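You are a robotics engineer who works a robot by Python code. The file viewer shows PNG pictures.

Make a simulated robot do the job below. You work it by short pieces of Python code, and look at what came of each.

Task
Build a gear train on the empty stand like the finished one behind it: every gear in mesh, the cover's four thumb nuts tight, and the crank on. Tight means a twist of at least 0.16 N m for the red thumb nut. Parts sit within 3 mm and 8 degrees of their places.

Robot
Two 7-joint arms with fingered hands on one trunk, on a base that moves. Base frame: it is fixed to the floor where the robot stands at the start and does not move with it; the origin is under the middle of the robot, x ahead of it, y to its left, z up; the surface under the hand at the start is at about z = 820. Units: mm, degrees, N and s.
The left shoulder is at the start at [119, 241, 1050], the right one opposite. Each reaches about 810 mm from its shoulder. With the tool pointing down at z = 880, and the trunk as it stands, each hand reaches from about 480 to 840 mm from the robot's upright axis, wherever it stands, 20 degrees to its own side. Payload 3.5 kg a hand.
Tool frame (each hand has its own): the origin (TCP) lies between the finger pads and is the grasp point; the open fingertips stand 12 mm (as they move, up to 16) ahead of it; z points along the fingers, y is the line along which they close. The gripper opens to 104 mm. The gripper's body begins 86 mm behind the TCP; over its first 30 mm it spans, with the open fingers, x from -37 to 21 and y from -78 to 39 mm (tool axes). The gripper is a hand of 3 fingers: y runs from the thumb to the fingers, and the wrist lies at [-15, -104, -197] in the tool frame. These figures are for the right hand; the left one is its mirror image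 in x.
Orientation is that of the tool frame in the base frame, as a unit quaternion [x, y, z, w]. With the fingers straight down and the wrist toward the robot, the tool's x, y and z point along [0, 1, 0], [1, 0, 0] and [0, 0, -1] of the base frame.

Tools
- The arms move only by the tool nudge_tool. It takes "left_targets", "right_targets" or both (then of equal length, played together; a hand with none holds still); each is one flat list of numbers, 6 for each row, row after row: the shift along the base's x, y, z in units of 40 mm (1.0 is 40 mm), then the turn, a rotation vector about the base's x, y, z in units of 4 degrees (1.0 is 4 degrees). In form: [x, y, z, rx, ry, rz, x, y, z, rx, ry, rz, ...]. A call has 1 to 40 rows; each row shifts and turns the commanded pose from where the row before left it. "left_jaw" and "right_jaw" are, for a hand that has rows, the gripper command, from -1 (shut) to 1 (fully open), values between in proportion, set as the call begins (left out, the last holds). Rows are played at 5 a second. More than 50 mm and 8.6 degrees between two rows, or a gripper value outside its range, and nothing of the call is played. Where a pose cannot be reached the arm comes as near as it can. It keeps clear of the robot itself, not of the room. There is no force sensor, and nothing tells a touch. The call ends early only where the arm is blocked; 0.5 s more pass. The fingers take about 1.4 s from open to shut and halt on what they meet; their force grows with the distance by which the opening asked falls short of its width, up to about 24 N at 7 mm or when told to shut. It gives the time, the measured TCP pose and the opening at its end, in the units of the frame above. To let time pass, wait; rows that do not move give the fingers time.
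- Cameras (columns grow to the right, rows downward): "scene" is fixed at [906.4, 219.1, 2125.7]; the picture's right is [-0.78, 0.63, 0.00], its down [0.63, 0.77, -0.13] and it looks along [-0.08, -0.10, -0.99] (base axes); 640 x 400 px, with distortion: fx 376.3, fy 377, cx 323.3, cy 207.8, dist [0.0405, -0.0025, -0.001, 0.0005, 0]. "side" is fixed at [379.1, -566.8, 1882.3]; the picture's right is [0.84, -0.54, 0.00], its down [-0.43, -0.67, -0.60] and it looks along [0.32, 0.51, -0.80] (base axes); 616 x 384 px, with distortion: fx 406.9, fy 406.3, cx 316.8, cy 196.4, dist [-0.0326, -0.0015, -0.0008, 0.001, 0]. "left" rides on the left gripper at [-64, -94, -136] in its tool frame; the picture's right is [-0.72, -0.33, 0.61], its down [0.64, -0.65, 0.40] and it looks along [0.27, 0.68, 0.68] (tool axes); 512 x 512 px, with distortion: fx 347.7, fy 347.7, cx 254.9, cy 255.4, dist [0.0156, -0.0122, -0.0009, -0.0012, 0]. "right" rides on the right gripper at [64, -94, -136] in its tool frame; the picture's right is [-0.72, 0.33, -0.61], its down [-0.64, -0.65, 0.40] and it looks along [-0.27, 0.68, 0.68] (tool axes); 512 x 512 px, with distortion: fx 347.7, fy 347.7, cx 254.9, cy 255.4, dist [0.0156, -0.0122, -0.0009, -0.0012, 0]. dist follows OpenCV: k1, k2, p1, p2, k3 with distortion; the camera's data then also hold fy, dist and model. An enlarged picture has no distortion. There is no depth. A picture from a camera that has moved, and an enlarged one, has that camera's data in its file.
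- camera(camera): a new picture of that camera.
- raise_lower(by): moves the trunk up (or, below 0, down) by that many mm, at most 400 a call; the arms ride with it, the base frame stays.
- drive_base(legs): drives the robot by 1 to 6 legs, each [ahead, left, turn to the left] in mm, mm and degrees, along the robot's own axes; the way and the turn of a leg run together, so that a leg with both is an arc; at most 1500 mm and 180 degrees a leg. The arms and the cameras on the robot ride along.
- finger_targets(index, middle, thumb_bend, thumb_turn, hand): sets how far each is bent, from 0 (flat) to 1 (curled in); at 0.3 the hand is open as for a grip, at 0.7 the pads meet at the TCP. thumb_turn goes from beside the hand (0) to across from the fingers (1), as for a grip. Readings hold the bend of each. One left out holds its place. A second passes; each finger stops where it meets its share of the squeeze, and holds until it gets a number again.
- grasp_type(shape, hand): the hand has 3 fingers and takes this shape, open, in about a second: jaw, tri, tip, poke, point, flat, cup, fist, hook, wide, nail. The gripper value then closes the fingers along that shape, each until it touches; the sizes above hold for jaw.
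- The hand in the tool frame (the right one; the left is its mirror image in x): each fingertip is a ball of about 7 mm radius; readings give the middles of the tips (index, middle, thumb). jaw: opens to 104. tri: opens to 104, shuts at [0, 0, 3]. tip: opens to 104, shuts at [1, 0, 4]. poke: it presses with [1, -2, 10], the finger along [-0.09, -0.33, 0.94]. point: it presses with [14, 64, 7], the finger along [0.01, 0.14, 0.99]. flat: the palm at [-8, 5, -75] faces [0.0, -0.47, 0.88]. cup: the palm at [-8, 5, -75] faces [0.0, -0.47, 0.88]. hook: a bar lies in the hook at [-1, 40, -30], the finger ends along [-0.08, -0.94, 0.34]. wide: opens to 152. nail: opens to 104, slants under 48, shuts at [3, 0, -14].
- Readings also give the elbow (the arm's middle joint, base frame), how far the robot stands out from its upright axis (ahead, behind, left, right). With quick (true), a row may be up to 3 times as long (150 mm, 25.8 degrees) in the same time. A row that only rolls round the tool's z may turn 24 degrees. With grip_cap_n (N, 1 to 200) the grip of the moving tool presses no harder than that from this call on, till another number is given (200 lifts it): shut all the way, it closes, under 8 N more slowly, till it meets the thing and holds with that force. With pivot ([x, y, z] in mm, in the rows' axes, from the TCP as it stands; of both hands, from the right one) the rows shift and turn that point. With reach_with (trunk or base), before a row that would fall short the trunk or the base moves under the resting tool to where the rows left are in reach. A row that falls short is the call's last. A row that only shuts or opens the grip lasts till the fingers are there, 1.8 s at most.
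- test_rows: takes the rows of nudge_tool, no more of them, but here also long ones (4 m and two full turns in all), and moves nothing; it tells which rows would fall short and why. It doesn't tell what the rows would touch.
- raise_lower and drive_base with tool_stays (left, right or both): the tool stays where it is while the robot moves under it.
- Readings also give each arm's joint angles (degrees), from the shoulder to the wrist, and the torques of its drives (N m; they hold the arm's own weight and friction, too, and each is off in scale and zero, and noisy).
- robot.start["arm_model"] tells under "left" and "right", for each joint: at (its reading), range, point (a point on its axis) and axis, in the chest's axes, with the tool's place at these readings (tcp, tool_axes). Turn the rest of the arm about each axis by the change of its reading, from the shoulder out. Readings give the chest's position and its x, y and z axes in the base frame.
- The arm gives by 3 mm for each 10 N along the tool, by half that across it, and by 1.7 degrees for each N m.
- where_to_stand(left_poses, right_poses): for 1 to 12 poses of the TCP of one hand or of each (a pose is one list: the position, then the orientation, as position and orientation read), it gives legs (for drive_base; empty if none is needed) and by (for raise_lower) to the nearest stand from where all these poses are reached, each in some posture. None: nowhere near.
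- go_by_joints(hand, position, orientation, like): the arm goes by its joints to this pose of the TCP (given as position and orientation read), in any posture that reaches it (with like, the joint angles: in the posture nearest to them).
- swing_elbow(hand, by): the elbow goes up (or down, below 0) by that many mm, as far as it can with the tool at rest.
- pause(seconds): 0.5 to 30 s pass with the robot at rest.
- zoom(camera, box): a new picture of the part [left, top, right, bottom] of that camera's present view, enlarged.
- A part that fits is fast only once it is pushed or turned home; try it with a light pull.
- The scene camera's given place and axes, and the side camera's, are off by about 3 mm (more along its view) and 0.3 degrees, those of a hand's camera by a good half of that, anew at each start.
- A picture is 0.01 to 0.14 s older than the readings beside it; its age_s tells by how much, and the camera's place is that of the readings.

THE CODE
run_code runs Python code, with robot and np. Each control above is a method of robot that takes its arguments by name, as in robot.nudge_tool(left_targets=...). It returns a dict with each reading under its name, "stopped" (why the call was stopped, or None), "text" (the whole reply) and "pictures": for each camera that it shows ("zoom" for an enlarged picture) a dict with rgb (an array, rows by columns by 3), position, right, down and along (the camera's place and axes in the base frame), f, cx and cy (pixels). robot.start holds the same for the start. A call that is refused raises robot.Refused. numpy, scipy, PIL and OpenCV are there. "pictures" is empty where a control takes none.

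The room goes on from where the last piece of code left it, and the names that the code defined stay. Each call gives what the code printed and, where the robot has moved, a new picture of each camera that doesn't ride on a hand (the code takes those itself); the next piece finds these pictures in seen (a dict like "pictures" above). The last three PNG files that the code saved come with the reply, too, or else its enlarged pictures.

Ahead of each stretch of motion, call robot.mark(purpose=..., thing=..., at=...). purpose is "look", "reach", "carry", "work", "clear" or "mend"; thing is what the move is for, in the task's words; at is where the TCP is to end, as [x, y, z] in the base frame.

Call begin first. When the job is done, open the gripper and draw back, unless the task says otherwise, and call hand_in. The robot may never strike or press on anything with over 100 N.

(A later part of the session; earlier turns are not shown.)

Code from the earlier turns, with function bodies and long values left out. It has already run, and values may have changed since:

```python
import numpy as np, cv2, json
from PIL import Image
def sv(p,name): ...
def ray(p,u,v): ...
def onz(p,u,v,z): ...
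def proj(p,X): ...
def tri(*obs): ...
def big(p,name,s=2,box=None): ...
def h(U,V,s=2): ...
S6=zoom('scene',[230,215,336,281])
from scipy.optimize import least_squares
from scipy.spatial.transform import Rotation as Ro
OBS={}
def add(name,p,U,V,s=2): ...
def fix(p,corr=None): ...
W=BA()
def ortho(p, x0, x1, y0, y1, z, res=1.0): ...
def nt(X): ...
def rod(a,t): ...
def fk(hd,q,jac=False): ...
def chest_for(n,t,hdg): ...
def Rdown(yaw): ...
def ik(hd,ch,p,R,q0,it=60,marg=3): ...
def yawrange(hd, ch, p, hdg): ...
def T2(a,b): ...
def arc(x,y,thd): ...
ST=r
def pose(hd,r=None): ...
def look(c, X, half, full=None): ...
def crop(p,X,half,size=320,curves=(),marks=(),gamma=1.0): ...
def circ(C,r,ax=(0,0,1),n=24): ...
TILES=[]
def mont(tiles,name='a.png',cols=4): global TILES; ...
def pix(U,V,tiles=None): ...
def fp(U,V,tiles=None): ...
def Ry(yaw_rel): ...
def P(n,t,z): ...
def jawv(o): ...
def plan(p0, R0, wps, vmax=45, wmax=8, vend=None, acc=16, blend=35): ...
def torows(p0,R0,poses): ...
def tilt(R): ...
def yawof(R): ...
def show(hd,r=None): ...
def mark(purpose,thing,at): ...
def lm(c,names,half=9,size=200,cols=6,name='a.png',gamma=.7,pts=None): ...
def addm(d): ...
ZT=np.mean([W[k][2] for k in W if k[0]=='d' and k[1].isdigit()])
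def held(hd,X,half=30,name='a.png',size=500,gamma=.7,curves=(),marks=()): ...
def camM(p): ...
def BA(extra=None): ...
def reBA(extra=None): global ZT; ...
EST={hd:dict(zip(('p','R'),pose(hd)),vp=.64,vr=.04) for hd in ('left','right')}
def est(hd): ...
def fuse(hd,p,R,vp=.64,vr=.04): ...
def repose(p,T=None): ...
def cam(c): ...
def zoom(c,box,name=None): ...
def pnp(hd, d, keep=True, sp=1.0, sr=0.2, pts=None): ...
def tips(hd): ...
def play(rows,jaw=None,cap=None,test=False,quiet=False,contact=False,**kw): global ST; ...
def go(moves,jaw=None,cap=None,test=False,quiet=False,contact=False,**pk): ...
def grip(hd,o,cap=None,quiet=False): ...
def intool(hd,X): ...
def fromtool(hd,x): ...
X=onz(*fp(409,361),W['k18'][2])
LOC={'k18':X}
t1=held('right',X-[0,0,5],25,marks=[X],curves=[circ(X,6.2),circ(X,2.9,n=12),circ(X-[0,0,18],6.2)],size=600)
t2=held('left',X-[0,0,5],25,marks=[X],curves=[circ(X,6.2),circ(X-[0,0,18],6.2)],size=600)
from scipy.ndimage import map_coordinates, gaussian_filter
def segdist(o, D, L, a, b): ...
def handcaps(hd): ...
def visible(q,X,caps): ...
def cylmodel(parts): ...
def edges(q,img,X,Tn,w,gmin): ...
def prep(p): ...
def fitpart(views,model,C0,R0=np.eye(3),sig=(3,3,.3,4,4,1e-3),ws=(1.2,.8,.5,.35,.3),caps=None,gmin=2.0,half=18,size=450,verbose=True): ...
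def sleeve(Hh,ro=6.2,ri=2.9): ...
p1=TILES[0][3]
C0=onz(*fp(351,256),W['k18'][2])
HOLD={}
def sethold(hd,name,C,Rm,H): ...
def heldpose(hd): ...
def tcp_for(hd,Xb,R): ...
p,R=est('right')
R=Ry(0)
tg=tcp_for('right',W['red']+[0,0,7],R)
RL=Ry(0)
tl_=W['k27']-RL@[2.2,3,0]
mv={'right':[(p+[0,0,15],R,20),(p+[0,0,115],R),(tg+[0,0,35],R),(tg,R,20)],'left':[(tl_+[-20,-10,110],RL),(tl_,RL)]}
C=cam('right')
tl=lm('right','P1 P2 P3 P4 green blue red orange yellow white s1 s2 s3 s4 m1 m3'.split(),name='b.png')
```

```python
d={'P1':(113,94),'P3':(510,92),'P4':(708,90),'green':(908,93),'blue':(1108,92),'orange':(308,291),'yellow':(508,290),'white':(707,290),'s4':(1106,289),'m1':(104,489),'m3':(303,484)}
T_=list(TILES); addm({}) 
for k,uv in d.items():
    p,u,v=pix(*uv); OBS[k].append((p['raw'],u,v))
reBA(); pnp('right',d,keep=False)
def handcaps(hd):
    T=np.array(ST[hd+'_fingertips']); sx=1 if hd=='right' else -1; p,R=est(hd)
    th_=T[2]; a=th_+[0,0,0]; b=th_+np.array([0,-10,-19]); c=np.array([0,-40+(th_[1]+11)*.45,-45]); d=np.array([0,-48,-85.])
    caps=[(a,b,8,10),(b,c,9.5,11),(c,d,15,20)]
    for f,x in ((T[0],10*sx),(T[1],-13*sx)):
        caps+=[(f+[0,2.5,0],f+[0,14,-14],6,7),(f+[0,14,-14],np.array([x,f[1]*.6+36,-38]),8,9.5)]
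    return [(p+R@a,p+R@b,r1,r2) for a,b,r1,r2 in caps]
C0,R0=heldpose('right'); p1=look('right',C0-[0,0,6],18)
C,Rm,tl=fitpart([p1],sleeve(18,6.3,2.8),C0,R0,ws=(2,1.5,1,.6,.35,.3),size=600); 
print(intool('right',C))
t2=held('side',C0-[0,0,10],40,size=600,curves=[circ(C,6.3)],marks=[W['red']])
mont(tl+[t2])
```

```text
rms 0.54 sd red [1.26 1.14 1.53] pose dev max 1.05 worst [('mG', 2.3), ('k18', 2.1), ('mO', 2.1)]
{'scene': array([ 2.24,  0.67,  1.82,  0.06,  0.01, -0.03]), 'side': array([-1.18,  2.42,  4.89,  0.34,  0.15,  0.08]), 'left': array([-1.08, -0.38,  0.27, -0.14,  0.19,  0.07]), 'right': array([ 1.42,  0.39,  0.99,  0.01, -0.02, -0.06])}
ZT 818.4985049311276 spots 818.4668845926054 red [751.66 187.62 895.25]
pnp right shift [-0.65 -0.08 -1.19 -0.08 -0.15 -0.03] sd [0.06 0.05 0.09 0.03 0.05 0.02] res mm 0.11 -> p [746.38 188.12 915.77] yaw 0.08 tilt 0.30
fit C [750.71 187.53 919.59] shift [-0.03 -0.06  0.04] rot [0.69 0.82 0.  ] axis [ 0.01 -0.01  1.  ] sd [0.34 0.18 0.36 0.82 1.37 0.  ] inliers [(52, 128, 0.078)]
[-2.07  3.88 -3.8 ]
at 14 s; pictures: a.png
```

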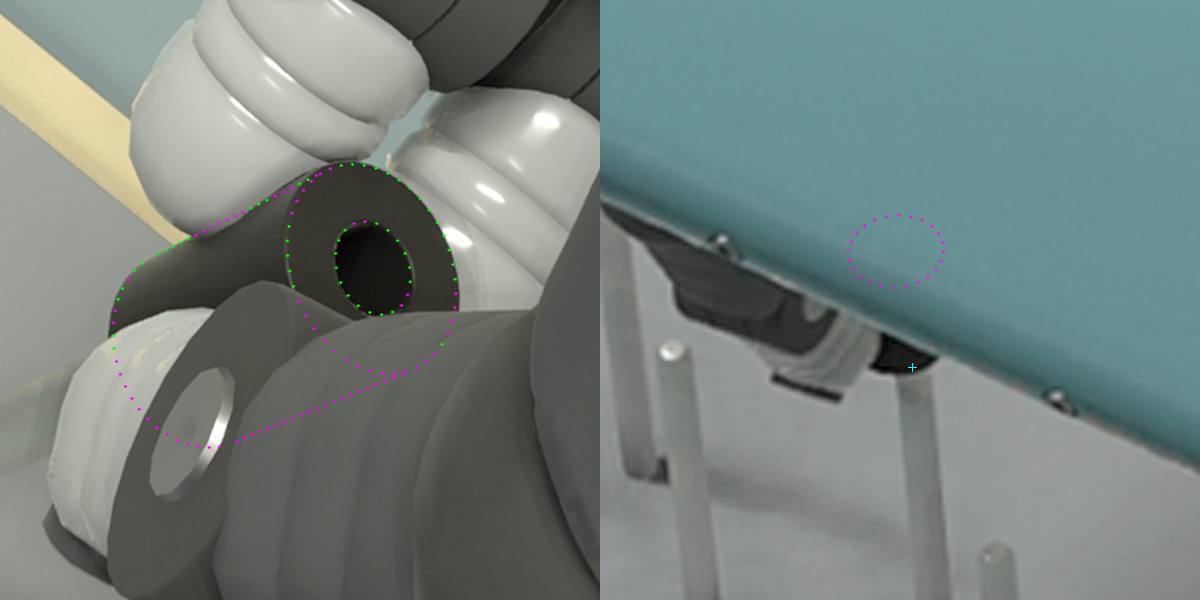

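```python
ZP=ZT+18
sethold('right','k18',C,Rm,18)
def thread(hd,X,depth,gap=3.5,R=None,v=5,**kw):
    p,R0=est(hd); R=R0 if R is None else R
    a=tcp_for(hd,np.array(X)+[0,0,gap],R); b=tcp_for(hd,np.array(X)-[0,0,depth],R)
    poses=plan(p,R0,[(a,R,8)])+[(a,R)]+plan(a,R,[(b,R,v)])
    return play({hd:torows(p,R0,poses)},**kw)
def check(hd,model,half=18,size=450,ws=(2,1.5,1,.6,.35,.3),dz=6,sig=(3,3,.3,4,4,1e-3),**kw):
    C0,R0=heldpose(hd); p1=look(hd,C0-[0,0,dz],half)
    C,Rm,tl=fitpart([p1],model,C0,R0,ws=ws,size=size,half=half,sig=sig,**kw); print('  in tool',intool(hd,C),'was',HOLD[hd]['c'])
    return C,Rm,tl
r=thread('right',W['red'],7)
C,Rm,tl=check('right',sleeve(18,6.3,2.8))
t2=held('side',C-[0,0,10],40,size=450,curves=[circ(C,6.3)],marks=[W['red']])
mont(tl+[t2])
```

```text
in tool: top [-2.07  3.88 -3.8 ] bottom [-1.76  3.7  14.2 ]
right t=15.5 est [747.51 188.12 902.58] nt [766.42 -82.24] yaw 0.1 reading-pred [-0.12  1.27  2.17] [-0.04 -0.02  0.04] open 8.5 tips [[5.4, 9.8, 3.3], [-10.7, 11.7, 3.5], [-0.9, -9.2, 3.0]] 
   q [112.6, 29.5, -86.4, 122.6, 61.4, -97.6, 95.4] tau [8.49, 0.22, 6.95, -0.02, -0.38, 0.1, 0.09] elbow [ 676. -375. 1082.] 
fit C [751.83 187.64 906.43] shift [-0.02  0.11  0.03] rot [-0.41  0.15  0.  ] axis [ 0.01 -0.    1.  ] sd [0.33 0.17 0.33 0.82 1.59 0.  ] inliers [(50, 128, 0.087)]
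  in tool [-1.96  3.9  -3.83] was [-2.07  3.88 -3.8 ]
at 16 s; pictures: scene, side, a.png
```

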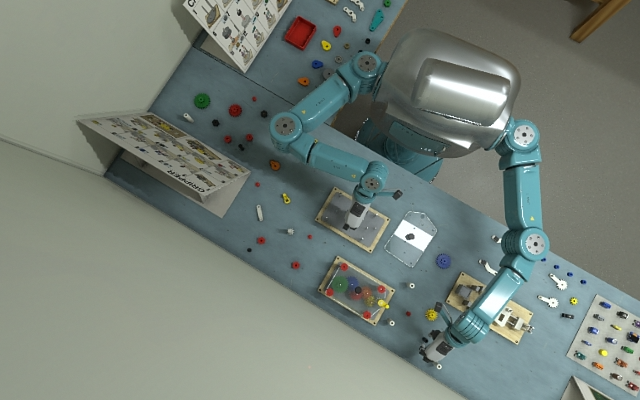

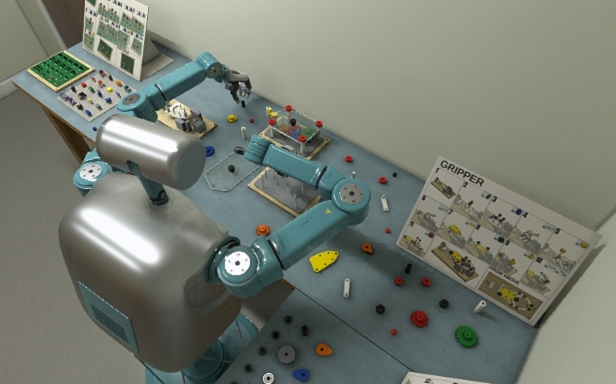

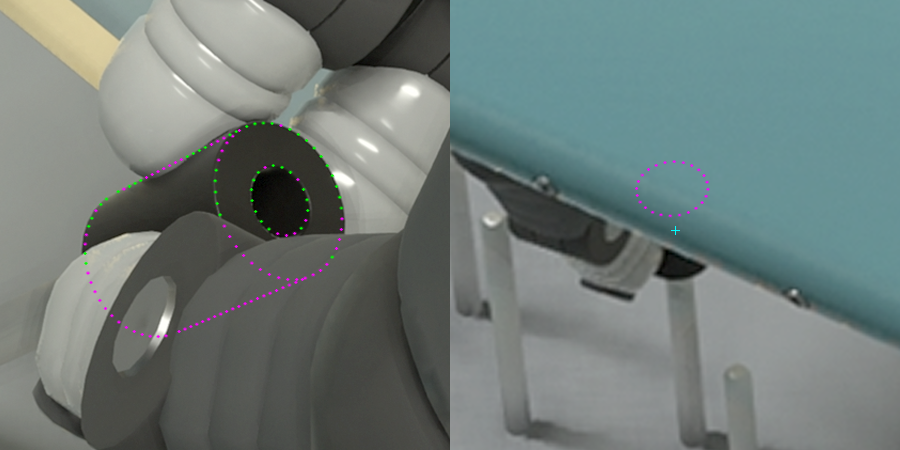

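```python
BIAS={'right':np.array([-.3,.8,1.3]),'left':np.zeros(3)}
def fuse(hd,p,R,vp=1.2,vr=.06):
    p=p-BIAS[hd]
    E=EST[hd]; k=E['vp']/(E['vp']+vp); E['p']=E['p']+k*(p-E['p']); E['vp']*=1-k
    k=E['vr']/(E['vr']+vr); E['R']=Ro.from_rotvec(k*Ro.from_matrix(R@E['R'].T).as_rotvec()).as_matrix()@E['R']; E['vr']*=1-k
def slide(hd,X,zb,v=16,**kw):
    p,R=est(hd); b=tcp_for(hd,[X[0],X[1],zb],R)
    return go({hd:[(b+[0,0,6],R,v),(b,R,5)]},**kw)
r=slide('right',W['red'],ZP+.4)
C,Rm,tl=check('right',sleeve(18,6.3,2.8)); mont(tl,'b.png')
PT=dict(W); PT['idx'],PT['mid'],PT['thb']=tips('left')
tl=lm('left','k27 w2 w3 gY mN3 mN4 mK m3 m4 d10 idx mid'.split(),pts=PT)
```

```text
right t=17.0 est [747.66 187.97 851.04] nt [766.51 -82.43] yaw 0.1 reading-pred [ 1.68 -0.03  0.72] [-0.04 -0.02  0.19] open 8.4 tips [[5.4, 9.8, 3.3], [-10.7, 11.7, 3.5], [-0.9, -9.2, 3.0]] 
   q [106.6, 29.7, -91.0, 123.5, 53.2, -95.0, 97.7] tau [8.53, -0.14, 7.04, 0.54, -0.43, -0.24, 0.1] elbow [ 676. -377. 1054.] 
fit C [751.44 187.87 854.87] shift [-0.55  0.48  0.02] rot [-1.49 -0.99  0.  ] axis [-0.01  0.02  1.  ] sd [0.32 0.17 0.31 0.78 1.39 0.  ] inliers [(43, 128, 0.084)]
  in tool [-1.42  3.53 -3.82] was [-2.07  3.88 -3.8 ]
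Traceback (most recent call last):
  File "code39", line 12, in <module>
    tl=lm('left','k27 w2 w3 gY mN3 mN4 mK m3 m4 d10 idx mid'.split(),pts=PT)
  File "code26", line 4, in lm
    X=(pts or W)[k] if isinstance(k,str) else k
      ~~~~~~~~~~^^^
KeyError: 'm4'
at 17 s; pictures: scene, side, b.png
```

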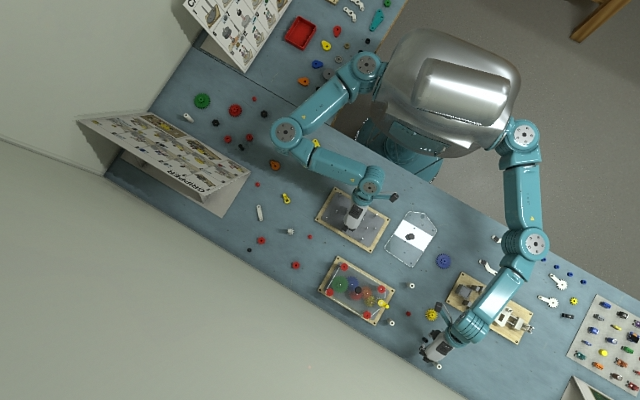

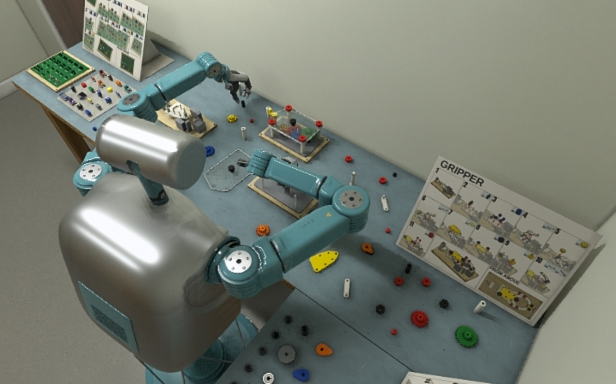

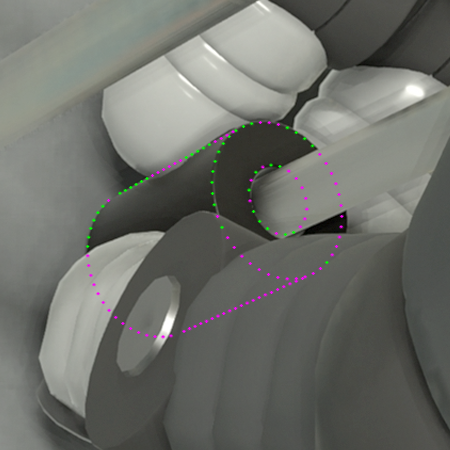

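```python
X=fromtool('left',[0,10,-35])
tl=[held(c,X,65,size=420,curves=[circ(T,7,T-fix(cam(c))['position']) for T in tips('left')]) for c in ('left','side','scene')]; mont(tl,'b.png'); TH=list(TILES)
PT=dict(W); PT['idx'],PT['mid'],PT['thb']=tips('left')
tl=lm('left','k27 w2 w3 gY mN3 mN4 mK m3 d10 idx mid'.split(),pts=PT)
```

```text
at 17 s; pictures: b.png, a.png
```

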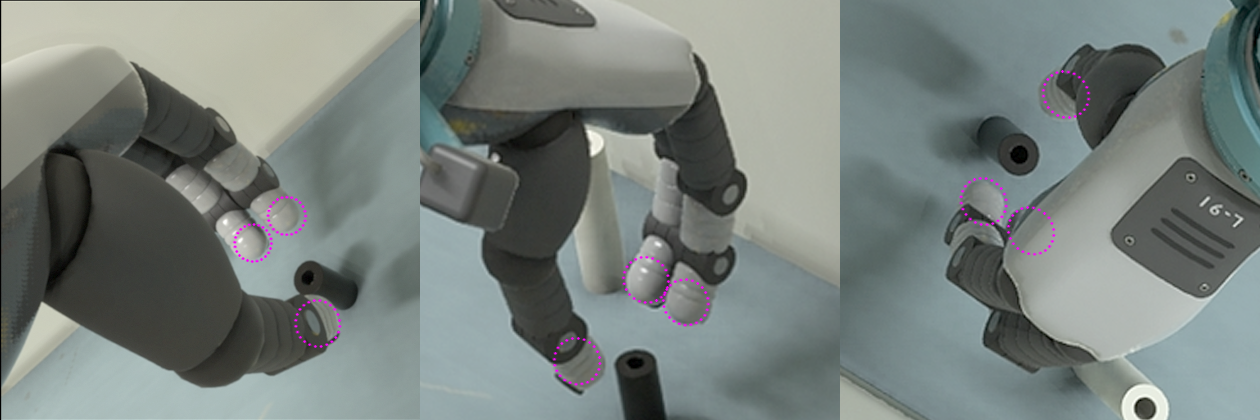

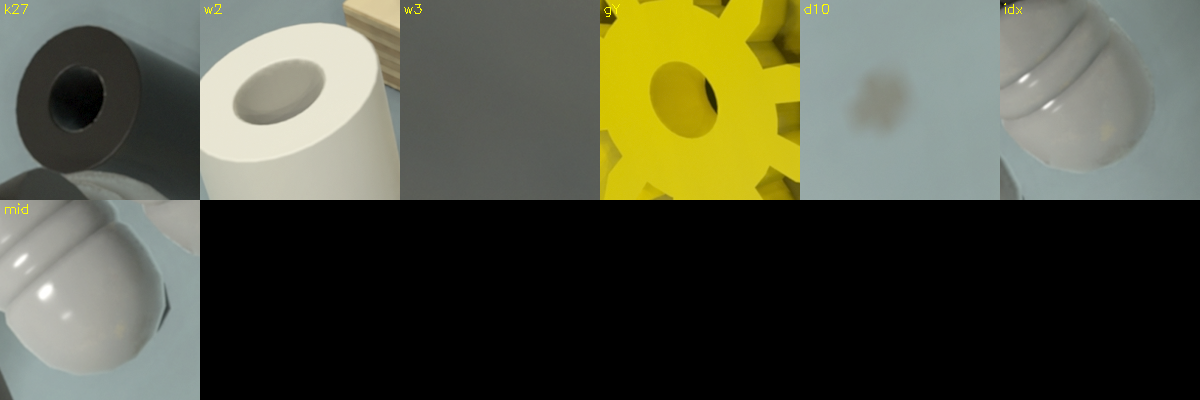

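```python
d={'k27':(77,98),'w2':(279,92),'gY':(684,100),'d10':(880,100)}
for k,uv in d.items():
    p,u,v=pix(*uv); OBS[k].append((p['raw'],u,v))
reBA(); pnp('left',d,keep=False); print('reading-est',pose('left')[0]-est('left')[0])
def f2(U,V,tiles=None):
    p,u,v=pix(U,V,tiles); return fix(repose(p)),u,v
for nm,a,b in (('PIP',(224,131),(732,193)),('DIP',(264,174),(722,264)),('IP',(314,323),(549,341)),('idx',(283,213),(688,304)),('mid',(248,240),(648,281))):
    X,e=tri(f2(*a,TH),f2(*b,TH)); print(nm,intool('left',X),e)
print(ST['left_fingertips'], 'k27 in tool',intool('left',W['k27']))
print('wall',nt(onz(fix(S6),*h(0,456),ZT)),nt(onz(fix(S6),*h(550,790),ZT)),nt(W['k9']))
p,R=est('right')
for yw in (-55,-60,-65):
    R9=Ry(yw); tg=W['k9']-R9@[-2,3.5,0]; tg[2]=ZT+11
    r=go({'right':[(p+[0,0,85],R),(P(930,-250,960),Ry(yw*.8)),(tg+[0,0,60],R9),(tg,R9)]},test=True)
```

```text
rms 0.53 sd red [1.21 1.1  1.45] pose dev max 0.93 worst [('mG', 2.3), ('k18', 2.1), ('mO', 2.1)]
{'scene': array([ 2.39,  0.56,  2.89,  0.08,  0.02, -0.01]), 'side': array([-1.66,  2.25,  5.77,  0.33,  0.16,  0.09]), 'left': array([-1.32, -0.41,  0.7 , -0.12,  0.22,  0.08]), 'right': array([ 1.57,  0.51,  0.61, -0.01, -0.01, -0.05])}
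ZT 819.131719951704 spots 819.1313185304807 red [751.32 187.37 895.79]
pnp left shift [-0.59 -2.26 -1.21  0.05  0.07 -0.11] sd [0.1  0.08 0.14 0.11 0.15 0.06] res mm 0.03 -> p [811.42 634.89 865.3 ] yaw -0.23 tilt 0.17
reading-est [0.68 2.01 1.1 ]
PIP [-12.51  40.79 -30.26] [0.76, 0.76]
DIP [-9.44 34.96 -5.94] [0.07, 0.07]
IP [-10.27 -36.93 -23.79] [2.24, 2.24]
idx [-5.86 21.57  2.82] [0.08, 0.08]
mid [11.96 22.25  2.71] [0.23, 0.23]
[[-6.1, 20.7, 4.3], [11.1, 20.8, 3.8], [0.2, -21.8, 3.1]] k27 in tool [ 3.43  3.81 19.51]
wall [1075.76 -389.32  819.13] [1075.52 -205.31  819.13] [1032.6  -335.85  828.33]
rows 15 every row is in reach
rows 15 every row is in reach
rows 16 right hand would fall short: row 14 (row 14: the arm is stretched; short by 3.0 mm and 0.0 degrees; another posture of the arm reaches the last pose; with reach_with the robot looks for a place from which the rows are in reach)
right fingertips at the last pose, as now bent (base frame): [[1096.0, 43.0, 828.0], [1084.0, 31.0, 827.0], [1077.0, 53.0, 828.0]]
at 17 s; pictures: scene, side
```

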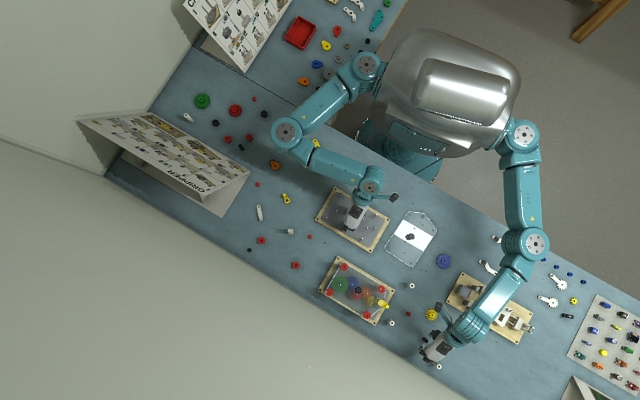

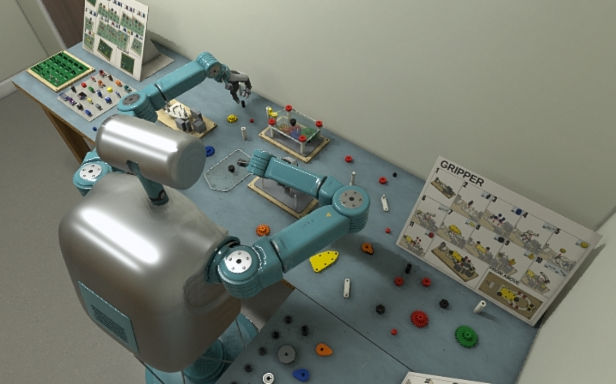

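```python
BIAS['left']=np.array([.4,1.2,.8]); ZP=ZT+18
mark('clear','18 mm black spacer sleeve',est('right')[0])
r=grip('right',23,quiet=True)
p,R=est('right'); R9=Ry(-60); tg=W['k9']-R9@[-2,3.9,0]; tg[2]=ZT+32
RL=Ry(0); tl_=W['k27']-RL@[2.6,3.5,0]; tl_[2]=ZT+21.5
mark('reach','9 mm black spacer sleeve',tg)
r=go({'right':[(p+[0,0,110],R),(P(930,-250,970),Ry(-48)),(tg+[-8,-3,60],R9),(tg,R9,20)],'left':[(tl_,RL,10)]})
tl=lm('right','k9 nutB nutA d3 d4 d5'.split(),name='a.png')
t1=held('left',W['k27']-[0,0,8],25,marks=[W['k27']],size=400); t2=held('side',W['k9']+[0,0,30],70,size=400); t3=held('scene',W['k9']+[0,0,30],70,size=400); TA=list(TILES)
mont([t1,t2,t3],'b.png'); TB=list(TILES)
```

```text
right t=22.0 est [1083.32   46.12  850.83] nt [1032.32 -331.7 ] yaw -60.0 reading-pred [-0.2  -0.15  0.07] [ 0.15 -0.31 -0.09] open 21.7 tips [[5.6, 18.3, 4.3], [-11.4, 19.1, 4.6], [0.8, -18.9, 2.9]] 
   q [107.1, 17.8, -93.7, 31.9, 56.8, -82.6, 82.5] tau [12.2, 0.09, 3.33, 0.47, -0.34, 0.12, 0.1] elbow [ 692. -315. 1054.] 
left t=22.0 est [811.4  635.75 840.67] nt [981.3  315.61] yaw 0.0 reading-pred [0.81 0.63 1.57] [0.13 0.19 0.21] open 27.9 tips [[-6.1, 20.7, 4.3], [11.1, 20.8, 3.8], [0.2, -21.8, 3.1]] 
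   q [101.9, 33.2, -82.4, 52.0, 74.3, -56.2, 16.1] tau [14.8, 0.15, 4.45, 0.77, -0.1, 0.81, -0.02] elbow [ 601.  366. 1032.]
at 22 s; pictures: scene, side, a.png, b.png
```

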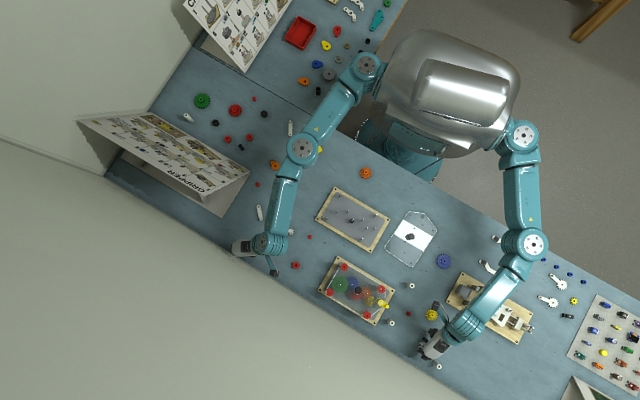

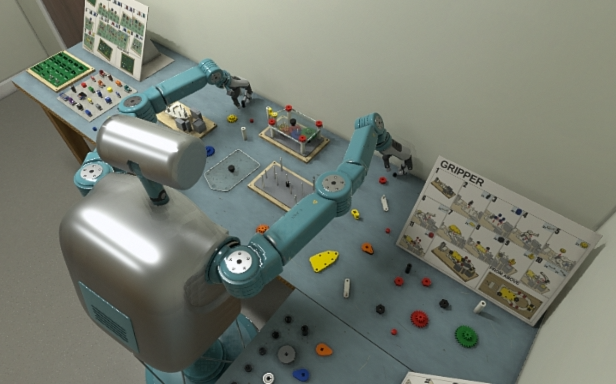

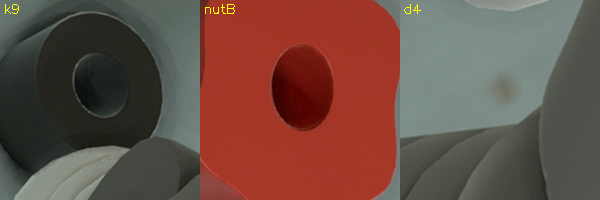

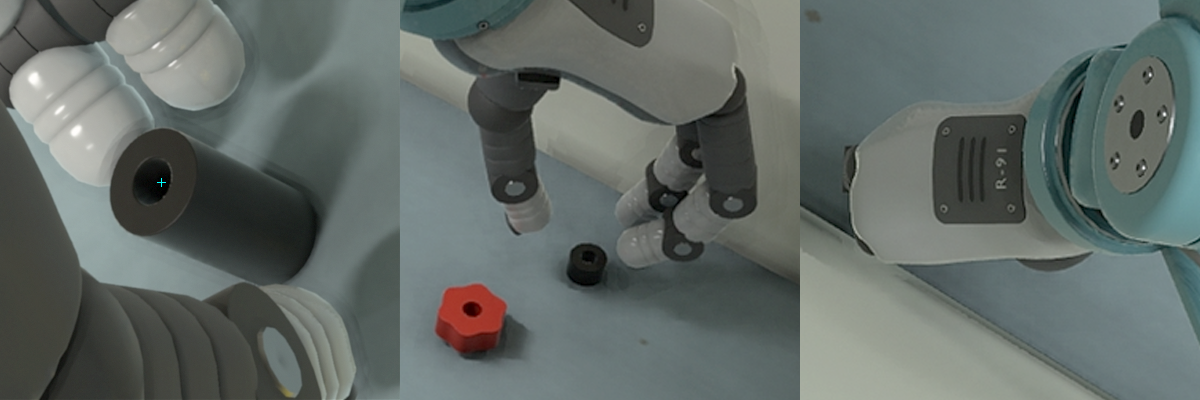

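```python
TILES=TA
d={'k9':(100,86),'nutB':(302,87),'d4':(504,88)}
for k,uv in d.items():
    p,u,v=pix(*uv); OBS[k].append((p['raw'],u,v))
reBA(); pnp('right',d,keep=False); ZP=ZT+18; print('reading-est',pose('right')[0]-est('right')[0])
X=fromtool('right',[0,0,3])
tl=[held(c,X,36,size=600,curves=[circ(T,7,T-fix(cam(c))['position']) for T in tips('right')],marks=[W['k9']]) for c in ('right','side')]; mont(tl,'b.png'); TH=list(TILES)
p1=look('left',W['k27']-[0,0,12],22)
C,Rm,tl=fitpart([p1],sleeve(26.7,6.3,2.8),W['k27'],ws=(2,1.5,1,.6,.35,.3),sig=(3,3,2,1,1,.001),half=22); print(intool('left',C)); mont(tl)
```

```text
rms 0.53 sd red [0.83 0.77 1.4 ] pose dev max 0.92 worst [('mG', 2.3), ('k18', 2.1), ('mO', 2.1)]
{'scene': array([ 2.21,  0.33,  2.77,  0.08,  0.02, -0.  ]), 'side': array([-1.72,  2.47,  5.4 ,  0.33,  0.16,  0.1 ]), 'left': array([-1.18, -0.47,  0.49, -0.11,  0.23,  0.09]), 'right': array([ 1.68,  0.79,  0.49, -0.02, -0.02, -0.05])}
ZT 819.1746850325563 spots 819.2055090744401 red [751.21 187.05 895.84]
pnp right shift [-0.82 -0.47 -0.63  0.05 -0.01 -0.07] sd [0.11 0.27 0.37 0.17 0.17 0.13] res mm 0.06 -> p [1082.5    45.65  850.2 ] yaw -60.10 tilt 0.14
reading-est [0.6  0.55 1.  ]
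fit C [810.46 635.1  853.32] shift [-3.28 -4.03  7.49] rot [ 0.59 -0.71  0.  ] axis [-0.01 -0.01  1.  ] sd [0.56 0.82 1.1  0.71 0.76 0.  ] inliers [(103, 150, 0.095)]
[ -0.28  -1.11 -12.65]
at 22 s; pictures: b.png, a.png
```

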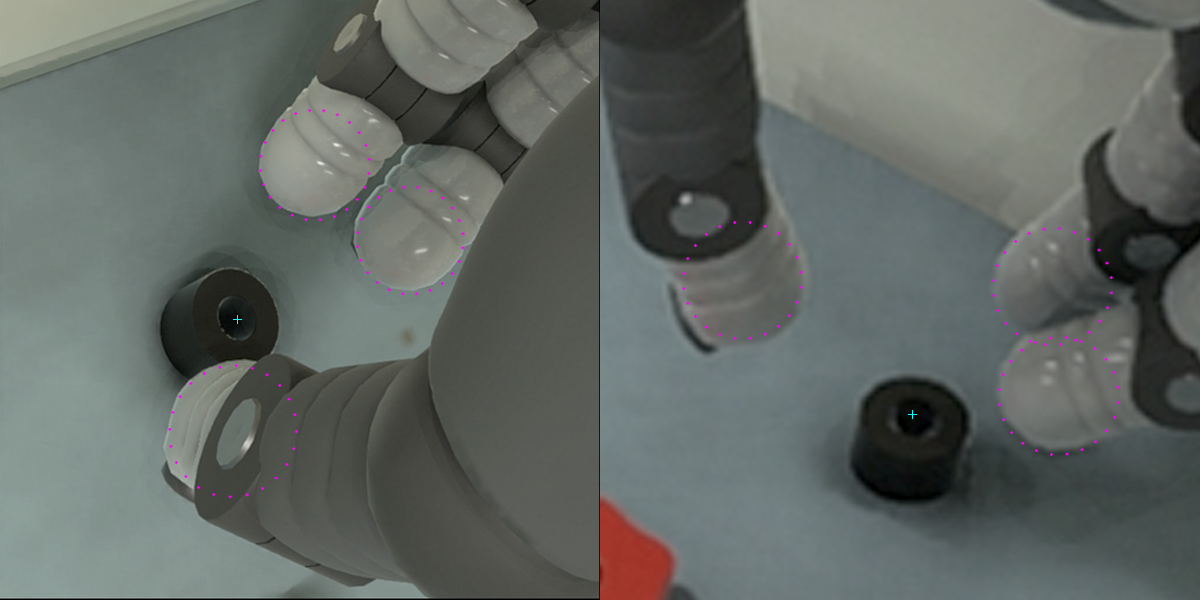

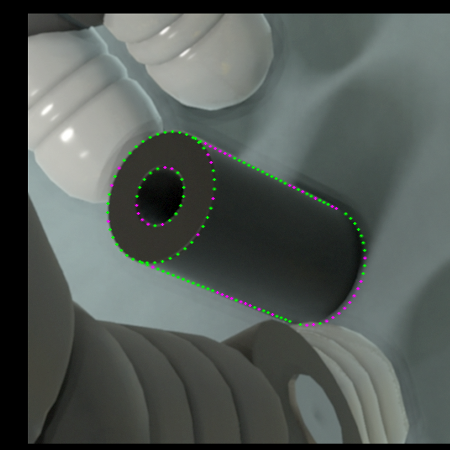

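```python
C,Rm,tl=fitpart([p1],sleeve(27,6.5,2.85),W['k27'],ws=(2,1.5,1,.6,.35,.3),sig=(3,3,.3,.5,.5,.001),half=22); print(intool('left',C)); LOC['k27']=C
R9=Ry(-60); tg=W['k9']-R9@[-2,3.2,0]; tg[2]=ZT+11.0
RL=Ry(0); tl_=C-RL@[2.6,3.4,0]; tl_[2]=ZT+21.5
mark('reach','9 mm and 27 mm black spacer sleeves',tg)
r=go({'right':[(tg+[0,0,5],R9,10),(tg,R9,4)],'left':[(tl_,RL,10)]})
p2=look('right',W['k9']-[0,0,4],18)
C,Rm,tl=fitpart([p2],sleeve(9,6.5,2.85),W['k9'],ws=(2,1.5,1,.6,.35,.3),sig=(3,3,.3,.5,.5,.001)); print(intool('right',C))
t2=held('side',W['k9'],30,size=450,curves=[circ(T,7,T-fix(cam('side'))['position']) for T in tips('right')],marks=[W['k9']]); mont(tl+[t2])
```

```text
fit C [812.18 637.47 850.05] shift [-1.56 -1.66  4.22] rot [ 0.04  0.03 -0.  ] axis [ 0. -0.  1.] sd [0.43 0.64 0.86 0.38 0.36 0.  ] inliers [(106, 151, 0.072)]
[ 1.35  1.32 -9.39]
right t=23.0 est [1083.86   45.54  830.25] nt [1032.63 -332.42] yaw -60.0 reading-pred [1.61 1.28 3.03] [ 0.15 -0.31 -0.2 ] open 21.7 tips [[5.6, 18.3, 4.3], [-11.4, 19.1, 4.6], [0.8, -18.9, 2.9]] 
   q [105.0, 16.2, -93.4, 28.6, 56.1, -80.2, 82.1] tau [11.83, -1.23, 3.27, -0.1, -0.3, 0.34, 0.04] elbow [ 693. -306. 1042.] 
left t=23.0 est [809.9  633.9  840.64] nt [979.25 314.39] yaw 0.0 reading-pred [0.71 2.15 0.13] [-0.03  0.16  0.21] open 27.9 tips [[-6.1, 20.7, 4.3], [11.1, 20.8, 3.8], [0.2, -21.8, 3.1]] 
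   q [101.8, 33.6, -82.4, 53.1, 74.0, -56.3, 16.9] tau [14.9, -0.14, 4.5, 0.65, -0.13, 0.81, -0.01] elbow [ 601.  370. 1031.] 
fit C [1083.79   42.45  828.38] shift [-1.18  0.52  0.06] rot [-0.11 -0.01  0.  ] axis [-0.  0.  1.] sd [0.14 0.37 0.44 0.8  0.48 0.  ] inliers [(73, 109, 0.09)]
[-2.42  1.91  1.87]
at 23 s; pictures: scene, side, a.png
```

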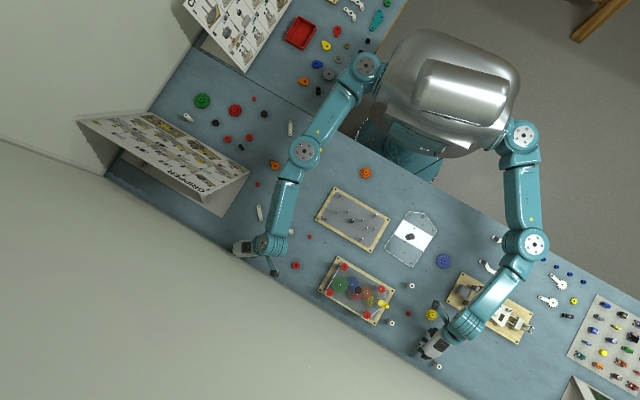

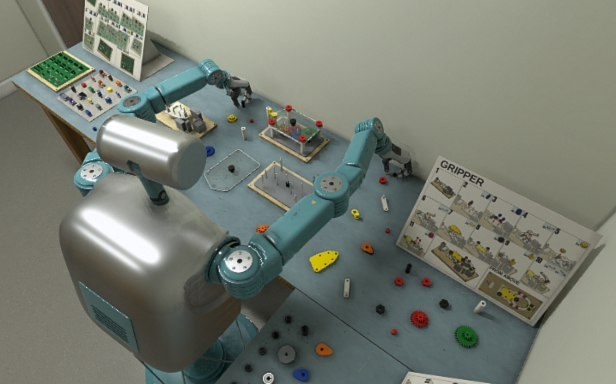

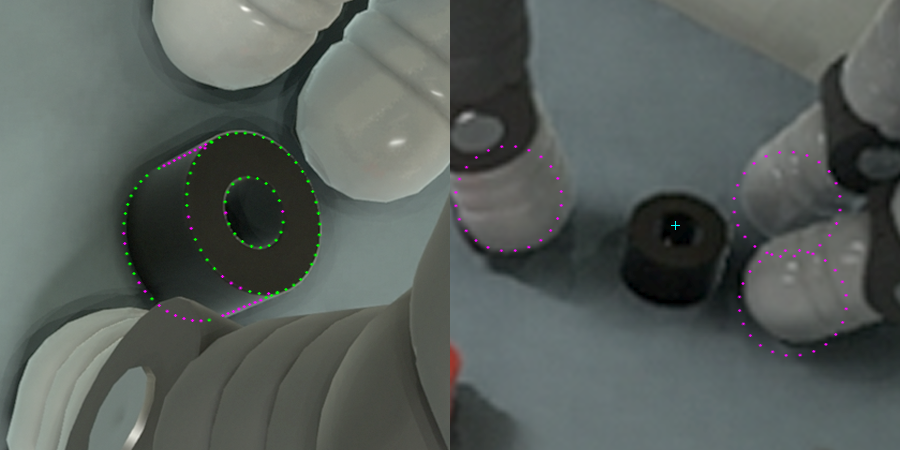

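```python
p1=look('left',W['k27']-[0,0,12],22)
for ro,Hh in ((6.5,27),(6.65,27),(6.8,27)):
    C,Rm,tl=fitpart([p1],sleeve(Hh,ro,2.9),np.array([*W['k27'][:2],ZT+27]),ws=(2,1.5,1,.6,.35,.3),sig=(3,3,.01,.1,.1,.001),half=22); print(intool('left',C))
C,Rm,tl=fitpart([p1],sleeve(27,6.65,2.9),np.array([*W['k27'][:2],ZT+27]),ws=(2,1.5,1,.6,.35,.3),sig=(3,3,.01,.1,.1,.001),half=22); mont(tl)
pl,RL=est('left'); dl=RL@np.append(intool('left',C)[:2]-[2.6,3.4],0)
pr,R9=est('right')
r=go({'right':[(pr+R9@[-.6,-.3,0]+[0,0,-1.2],R9,4)],'left':[(pl+dl,RL,10)]})
r=play({'right':[np.zeros(6)],'left':[np.zeros(6)]},{'right':7.5,'left':7.5},7)
t1=held('right',W['k9']-[0,0,4],18,size=450); t2=held('side',W['k9'],30,size=450); t3=held('left',W['k27']-[0,0,10],22,size=450); t4=held('side',W['k27']-[0,0,10],30,size=450); mont([t1,t2,t3,t4],'b.png',2)
```

```text
fit C [813.84 640.1  846.17] shift [0.1  0.97 0.  ] rot [ 0.  0. -0.] axis [ 0. -0.  1.] sd [0.09 0.11 0.01 0.1  0.1  0.  ] inliers [(84, 151, 0.083)]
[ 4.46  5.84 -5.53]
fit C [813.97 640.01 846.17] shift [0.23 0.88 0.  ] rot [ 0.01 -0.   -0.  ] axis [-0. -0.  1.] sd [0.07 0.09 0.01 0.1  0.1  0.  ] inliers [(108, 153, 0.076)]
[ 4.32  5.93 -5.53]
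fit C [814.05 639.96 846.17] shift [ 0.31  0.83 -0.  ] rot [-0.   -0.01  0.  ] axis [-0.  0.  1.] sd [0.08 0.11 0.01 0.1  0.1  0.  ] inliers [(122, 154, 0.08)]
[ 4.26  5.99 -5.53]
fit C [813.97 640.01 846.17] shift [0.23 0.88 0.  ] rot [ 0.01 -0.   -0.  ] axis [-0. -0.  1.] sd [0.07 0.09 0.01 0.1  0.1  0.  ] inliers [(108, 153, 0.076)]
right t=23.4 est [1083.33   45.29  829.09] nt [1032.04 -332.47] yaw -60.0 reading-pred [1.55 1.23 2.25] [ 0.18 -0.39 -0.08] open 22.6 tips [[5.6, 18.3, 4.3], [-11.4, 19.1, 4.6], [0.8, -18.9, 2.9]] 
   q [105.0, 16.4, -93.5, 29.1, 56.0, -80.3, 82.5] tau [10.67, -0.59, 3.01, 0.43, -0.06, 0.05, 0.05] elbow [ 695. -307. 1041.] 
left t=23.4 est [811.65 636.41 840.62] nt [981.76 316.14] yaw 0.0 reading-pred [-0.28  1.61  0.36] [-0.03  0.15  0.19] open 27.9 tips [[-6.1, 20.7, 4.3], [11.1, 20.8, 3.8], [0.2, -21.8, 3.1]] 
   q [101.8, 32.9, -82.2, 51.4, 74.4, -56.2, 15.6] tau [14.58, -0.14, 4.52, 0.7, -0.09, 0.86, -0.02] elbow [ 604.  368. 1034.] 
right t=24.9 est [1083.35   45.32  829.12] nt [1032.07 -332.45] yaw -60.0 reading-pred [0.07 1.51 2.01] [ 0.22 -0.21 -0.07] open 9.5 tips [[5.6, 8.0, 3.9], [-10.2, 10.3, 3.6], [0.5, -10.0, 2.1]] 
   q [104.9, 16.4, -93.4, 29.1, 56.1, -80.3, 82.4] tau [11.0, -0.95, 2.84, -0.29, -0.18, 0.01, 0.01] elbow [ 697. -307. 1040.] 
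left t=24.9 est [811.62 636.43 840.6 ] nt [981.74 316.17] yaw 0.0 reading-pred [-0.15  1.59  0.28] [-0.02  0.13  0.17] open 8.9 tips [[-5.9, 9.0, 4.1], [11.4, 10.9, 3.6], [-0.3, -12.0, 2.7]] 
   q [101.8, 33.0, -82.2, 51.5, 74.4, -56.2, 15.7] tau [14.94, 0.24, 4.42, 0.85, -0.12, 0.79, 0.02] elbow [ 604.  368. 1034.]
at 25 s; pictures: scene, side, a.png, b.png
```

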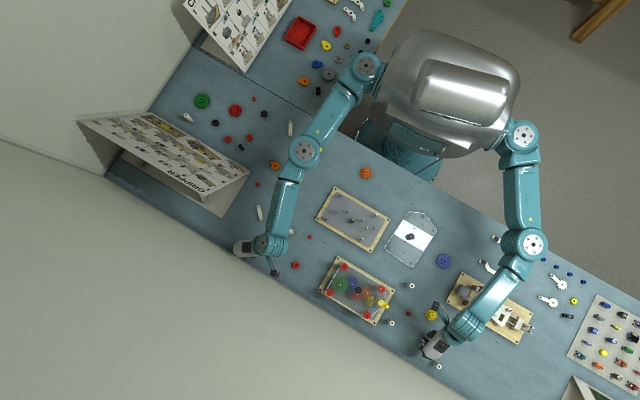

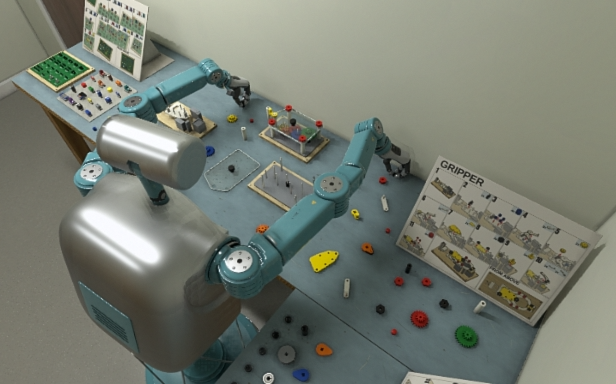

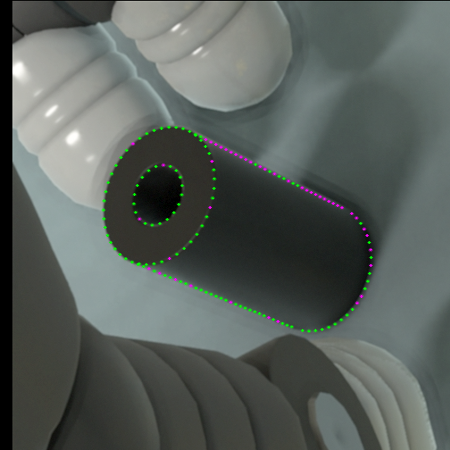

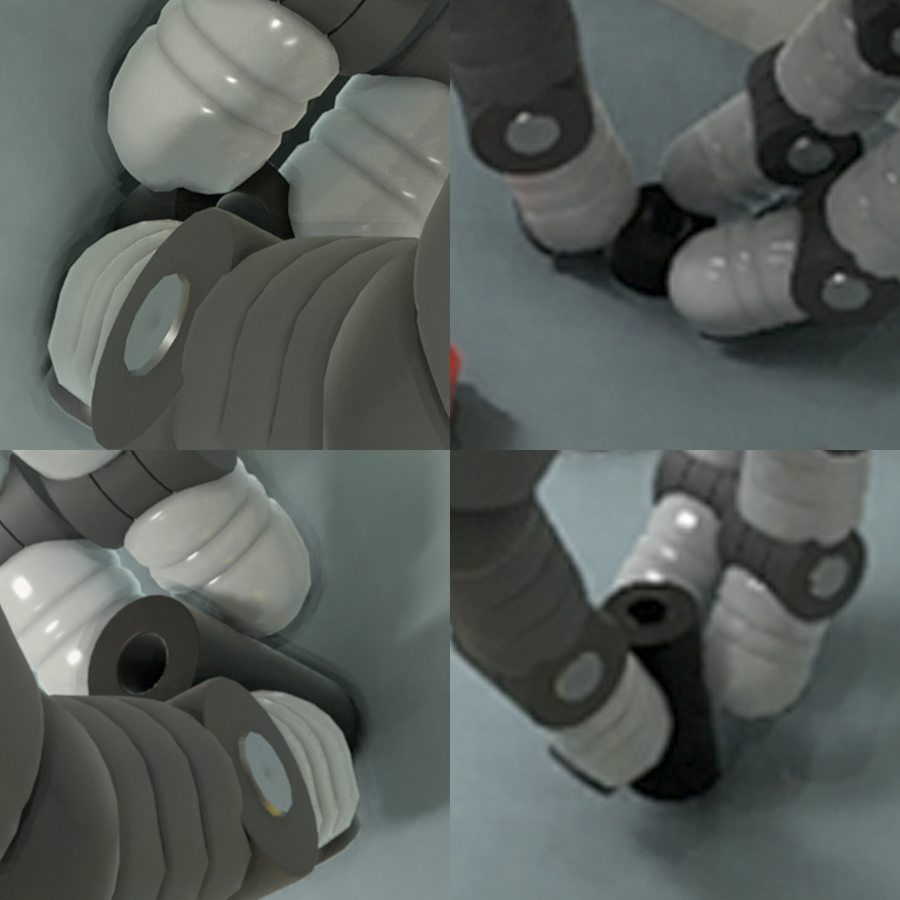

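```python
TT=list(TILES); V={k:TT[i][3] for i,k in enumerate(('r','rs','l','ls'))}
def autolm(hd,items,keep=False,sp=1.0,sr=.15,name='c.png',w0=2.2,save=True):
    # items: name -> (radius of a level circle at that point); finds each circle, then fixes the pose
    Cc=cam(hd); q=fix(Cc); caps=handcaps('right')+handcaps('left'); ob=[]
    for k,rr in items.items():
        X=W[k]; uv=proj(q,X)[0]
        if (X-q['position'])@q['along']<20 or not (8<uv[0]<504 and 8<uv[1]<504): continue
        if visible(q,circ(X,rr,n=8),caps).sum()<7: continue
        p=look(hd,X,8,Cc); qq=fix(p); img=prep(p); sc=qq['f']/((X-qq['position'])@qq['along'])
        gx=cv2.Sobel(img.astype(np.float32),-1,1,0)/8; gy=cv2.Sobel(img.astype(np.float32),-1,0,1)/8
        cu=proj(qq,circ(X,rr,n=40)); t=np.roll(cu,-1,0)-np.roll(cu,1,0); t/=np.linalg.norm(t,axis=1)[:,None]; nr=np.stack([-t[:,1],t[:,0]],1)
        n=int(w0*sc*1.3); dx,dy=np.meshgrid(np.arange(-n,n+1),np.arange(-n,n+1)); S=np.zeros(dx.shape)
        for c_,n_ in zip(cu,nr):
            g=np.sqrt(sum((map_coordinates(gx[...,ch],[c_[1]+dy,c_[0]+dx],order=1)*n_[0]+map_coordinates(gy[...,ch],[c_[1]+dy,c_[0]+dx],order=1)*n_[1])**2 for ch in range(3)))
            S+=np.sqrt(np.minimum(g,12))
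        ob.append([k,p,proj(qq,X)[0],S/40,n,sc,rr])
    # common shift first (in mm across the view), then each mark near it
    g=np.arange(-w0,w0+.01,.05); GX,GY=np.meshgrid(g,g); tot=sum(map_coordinates(S,[n+GY*sc,n+GX*sc],order=1) for k,p,uv,S,n,sc,rr in ob)
    j=np.unravel_index(tot.argmax(),tot.shape); sh=np.array([GX[j],GY[j]]); tl=[]; d={}
    for k,p,uv,S,n,sc,rr in ob:
        g=np.arange(-.6,.61,.02); GX,GY=np.meshgrid(g+sh[0],g+sh[1]); s=map_coordinates(S,[n+GY*sc,n+GX*sc],order=3); j=np.unravel_index(s.argmax(),s.shape); o=np.array([GX[j],GY[j]])*sc
        im,(pp,A)=crop(p,W[k],7,130,gamma=.7)
        for w_ in (proj(fix(p),circ(W[k],rr,n=12))+o)@A[:,:2].T+A[:,2]: cv2.circle(im,(int(round(w_[0]*8)),int(round(w_[1]*8))),6,(0,255,0),-1,cv2.LINE_AA,3)
        cv2.putText(im,k,(2,12),0,.4,(255,255,0),1); i=len(tl); tl.append((im,(pp,A))); d[k]=tuple(A[:,:2]@(uv+o)+A[:,2]+[130*(i%8),130*(i//8)])
    mont(tl,name if save else '/tmp/x.png',8); pnp(hd,d,keep=keep,sp=sp,sr=sr)
    return d
PINS={**{k:2.0 for k in ('P1','P2','P3','P4')},**{k:1.5 for k in ('green','blue','red','orange','yellow','white')}}
SCR={k:1.7 for k in ('s1','s2','s3','s4','m1','m2','m3')}
NUTS={k:3.45 for k in ('nutA','nutB','nutC','nutD','mN1','mN2','mN3','mN4')}
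d=autolm('right',{'nutB':3.45,'nutA':3.45},w0=3)
d=autolm('left',{'w2':3.5,'gY':2.9},name='b.png')
C0=np.array([*W['k9'][:2],ZT+9])
C,Rm,tl=fitpart([repose(V['r']),V['rs']],sleeve(9,6.8,2.9),C0,ws=(2,1.5,1,.6,.35,.3),sig=(3,3,.05,2,2,.001),size=400); sethold('right','k9',C,Rm,9)
C0=np.array([*W['k27'][:2],ZT+27])
C,Rm,tl2=fitpart([repose(V['l'])],sleeve(27,6.8,2.9),C0,ws=(2,1.5,1,.6,.35,.3),sig=(3,3,.05,2,2,.001),size=400,half=22); sethold('left','k27',C,Rm,27)
mont(tl+tl2)
```

```text
Traceback (most recent call last):
  File "code46", line 30, in <module>
    d=autolm('right',{'nutB':3.45,'nutA':3.45},w0=3)
  File "code46", line 19, in autolm
    j=np.unravel_index(tot.argmax(),tot.shape); sh=np.array([GX[j],GY[j]]); tl=[]; d={}
                       ^^^^^^^^^^
AttributeError: 'int' object has no attribute 'argmax'
at 25 s; pictures: none, as the robot has not moved
```

```python
Cc=cam('right'); Cl=cam('left'); Image.fromarray(np.hstack([Cl['rgb'],Cc['rgb']])).save('c.png')
print(proj(fix(Cc),[W['nutB'],W['nutA'],W['d4']]))
d=autolm('left',{'w2':3.5,'gY':2.9},name='b.png')
C0=np.array([*W['k9'][:2],ZT+9])
Cs,Rm,tl0=fitpart([V['rs']],sleeve(9,6.8,2.9),C0,ws=(2,1.5,1,.6,.35,.3),sig=(3,3,.05,.2,.2,.001),size=400)
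C,Rm,tl=fitpart([repose(V['r'])],sleeve(9,6.8,2.9),C0,ws=(2,1.5,1,.6,.35,.3),sig=(3,3,.05,1,1,.001),size=400,caps=handcaps('right')[:3]); sethold('right','k9',C,Rm,9)
C0=np.array([*W['k27'][:2],ZT+27])
C,Rm,tl2=fitpart([repose(V['l'])],sleeve(27,6.8,2.9),C0,ws=(2,1.5,1,.6,.35,.3),sig=(3,3,.05,2,2,.001),size=400,half=22); sethold('left','k27',C,Rm,27)
mont(tl0+tl+tl2)
```

```text
[[269.05 432.43]
 [-14.39 556.02]
 [282.45 325.97]]
pnp left shift [-0.15 -0.67 -0.64 -0.03 -0.02  0.15] sd [0.1  0.08 0.25 0.14 0.15 0.07] res mm 0.03 -> p [811.47 635.76 839.95] yaw 0.20 tilt 0.04
fit C [1085.02   42.28  828.17] shift [0.05 0.34 0.  ] rot [ 0. -0.  0.] axis [-0. -0.  1.] sd [0.2  0.31 0.05 0.2  0.2  0.  ] inliers [(14, 112, 0.08)]
fit C [1085.88   42.31  828.17] shift [ 0.91  0.37 -0.  ] rot [-0.16  0.08 -0.  ] axis [0. 0. 1.] sd [0.19 0.23 0.05 1.29 1.02 0.  ] inliers [(21, 112, 0.089)]
in tool: top [-0.7   3.88  0.95] bottom [-0.74  3.88  9.95]
fit C [812.2  640.38 846.17] shift [-1.54  1.25 -0.  ] rot [-1.2   1.94  0.  ] axis [0.03 0.02 1.  ] sd [0.14 0.12 0.05 0.59 0.69 0.  ] inliers [(76, 154, 0.071)]
in tool: top [ 4.07  2.29 -6.22] bottom [ 3.87  1.25 20.76]
at 25 s; pictures: c.png, b.png, a.png
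```

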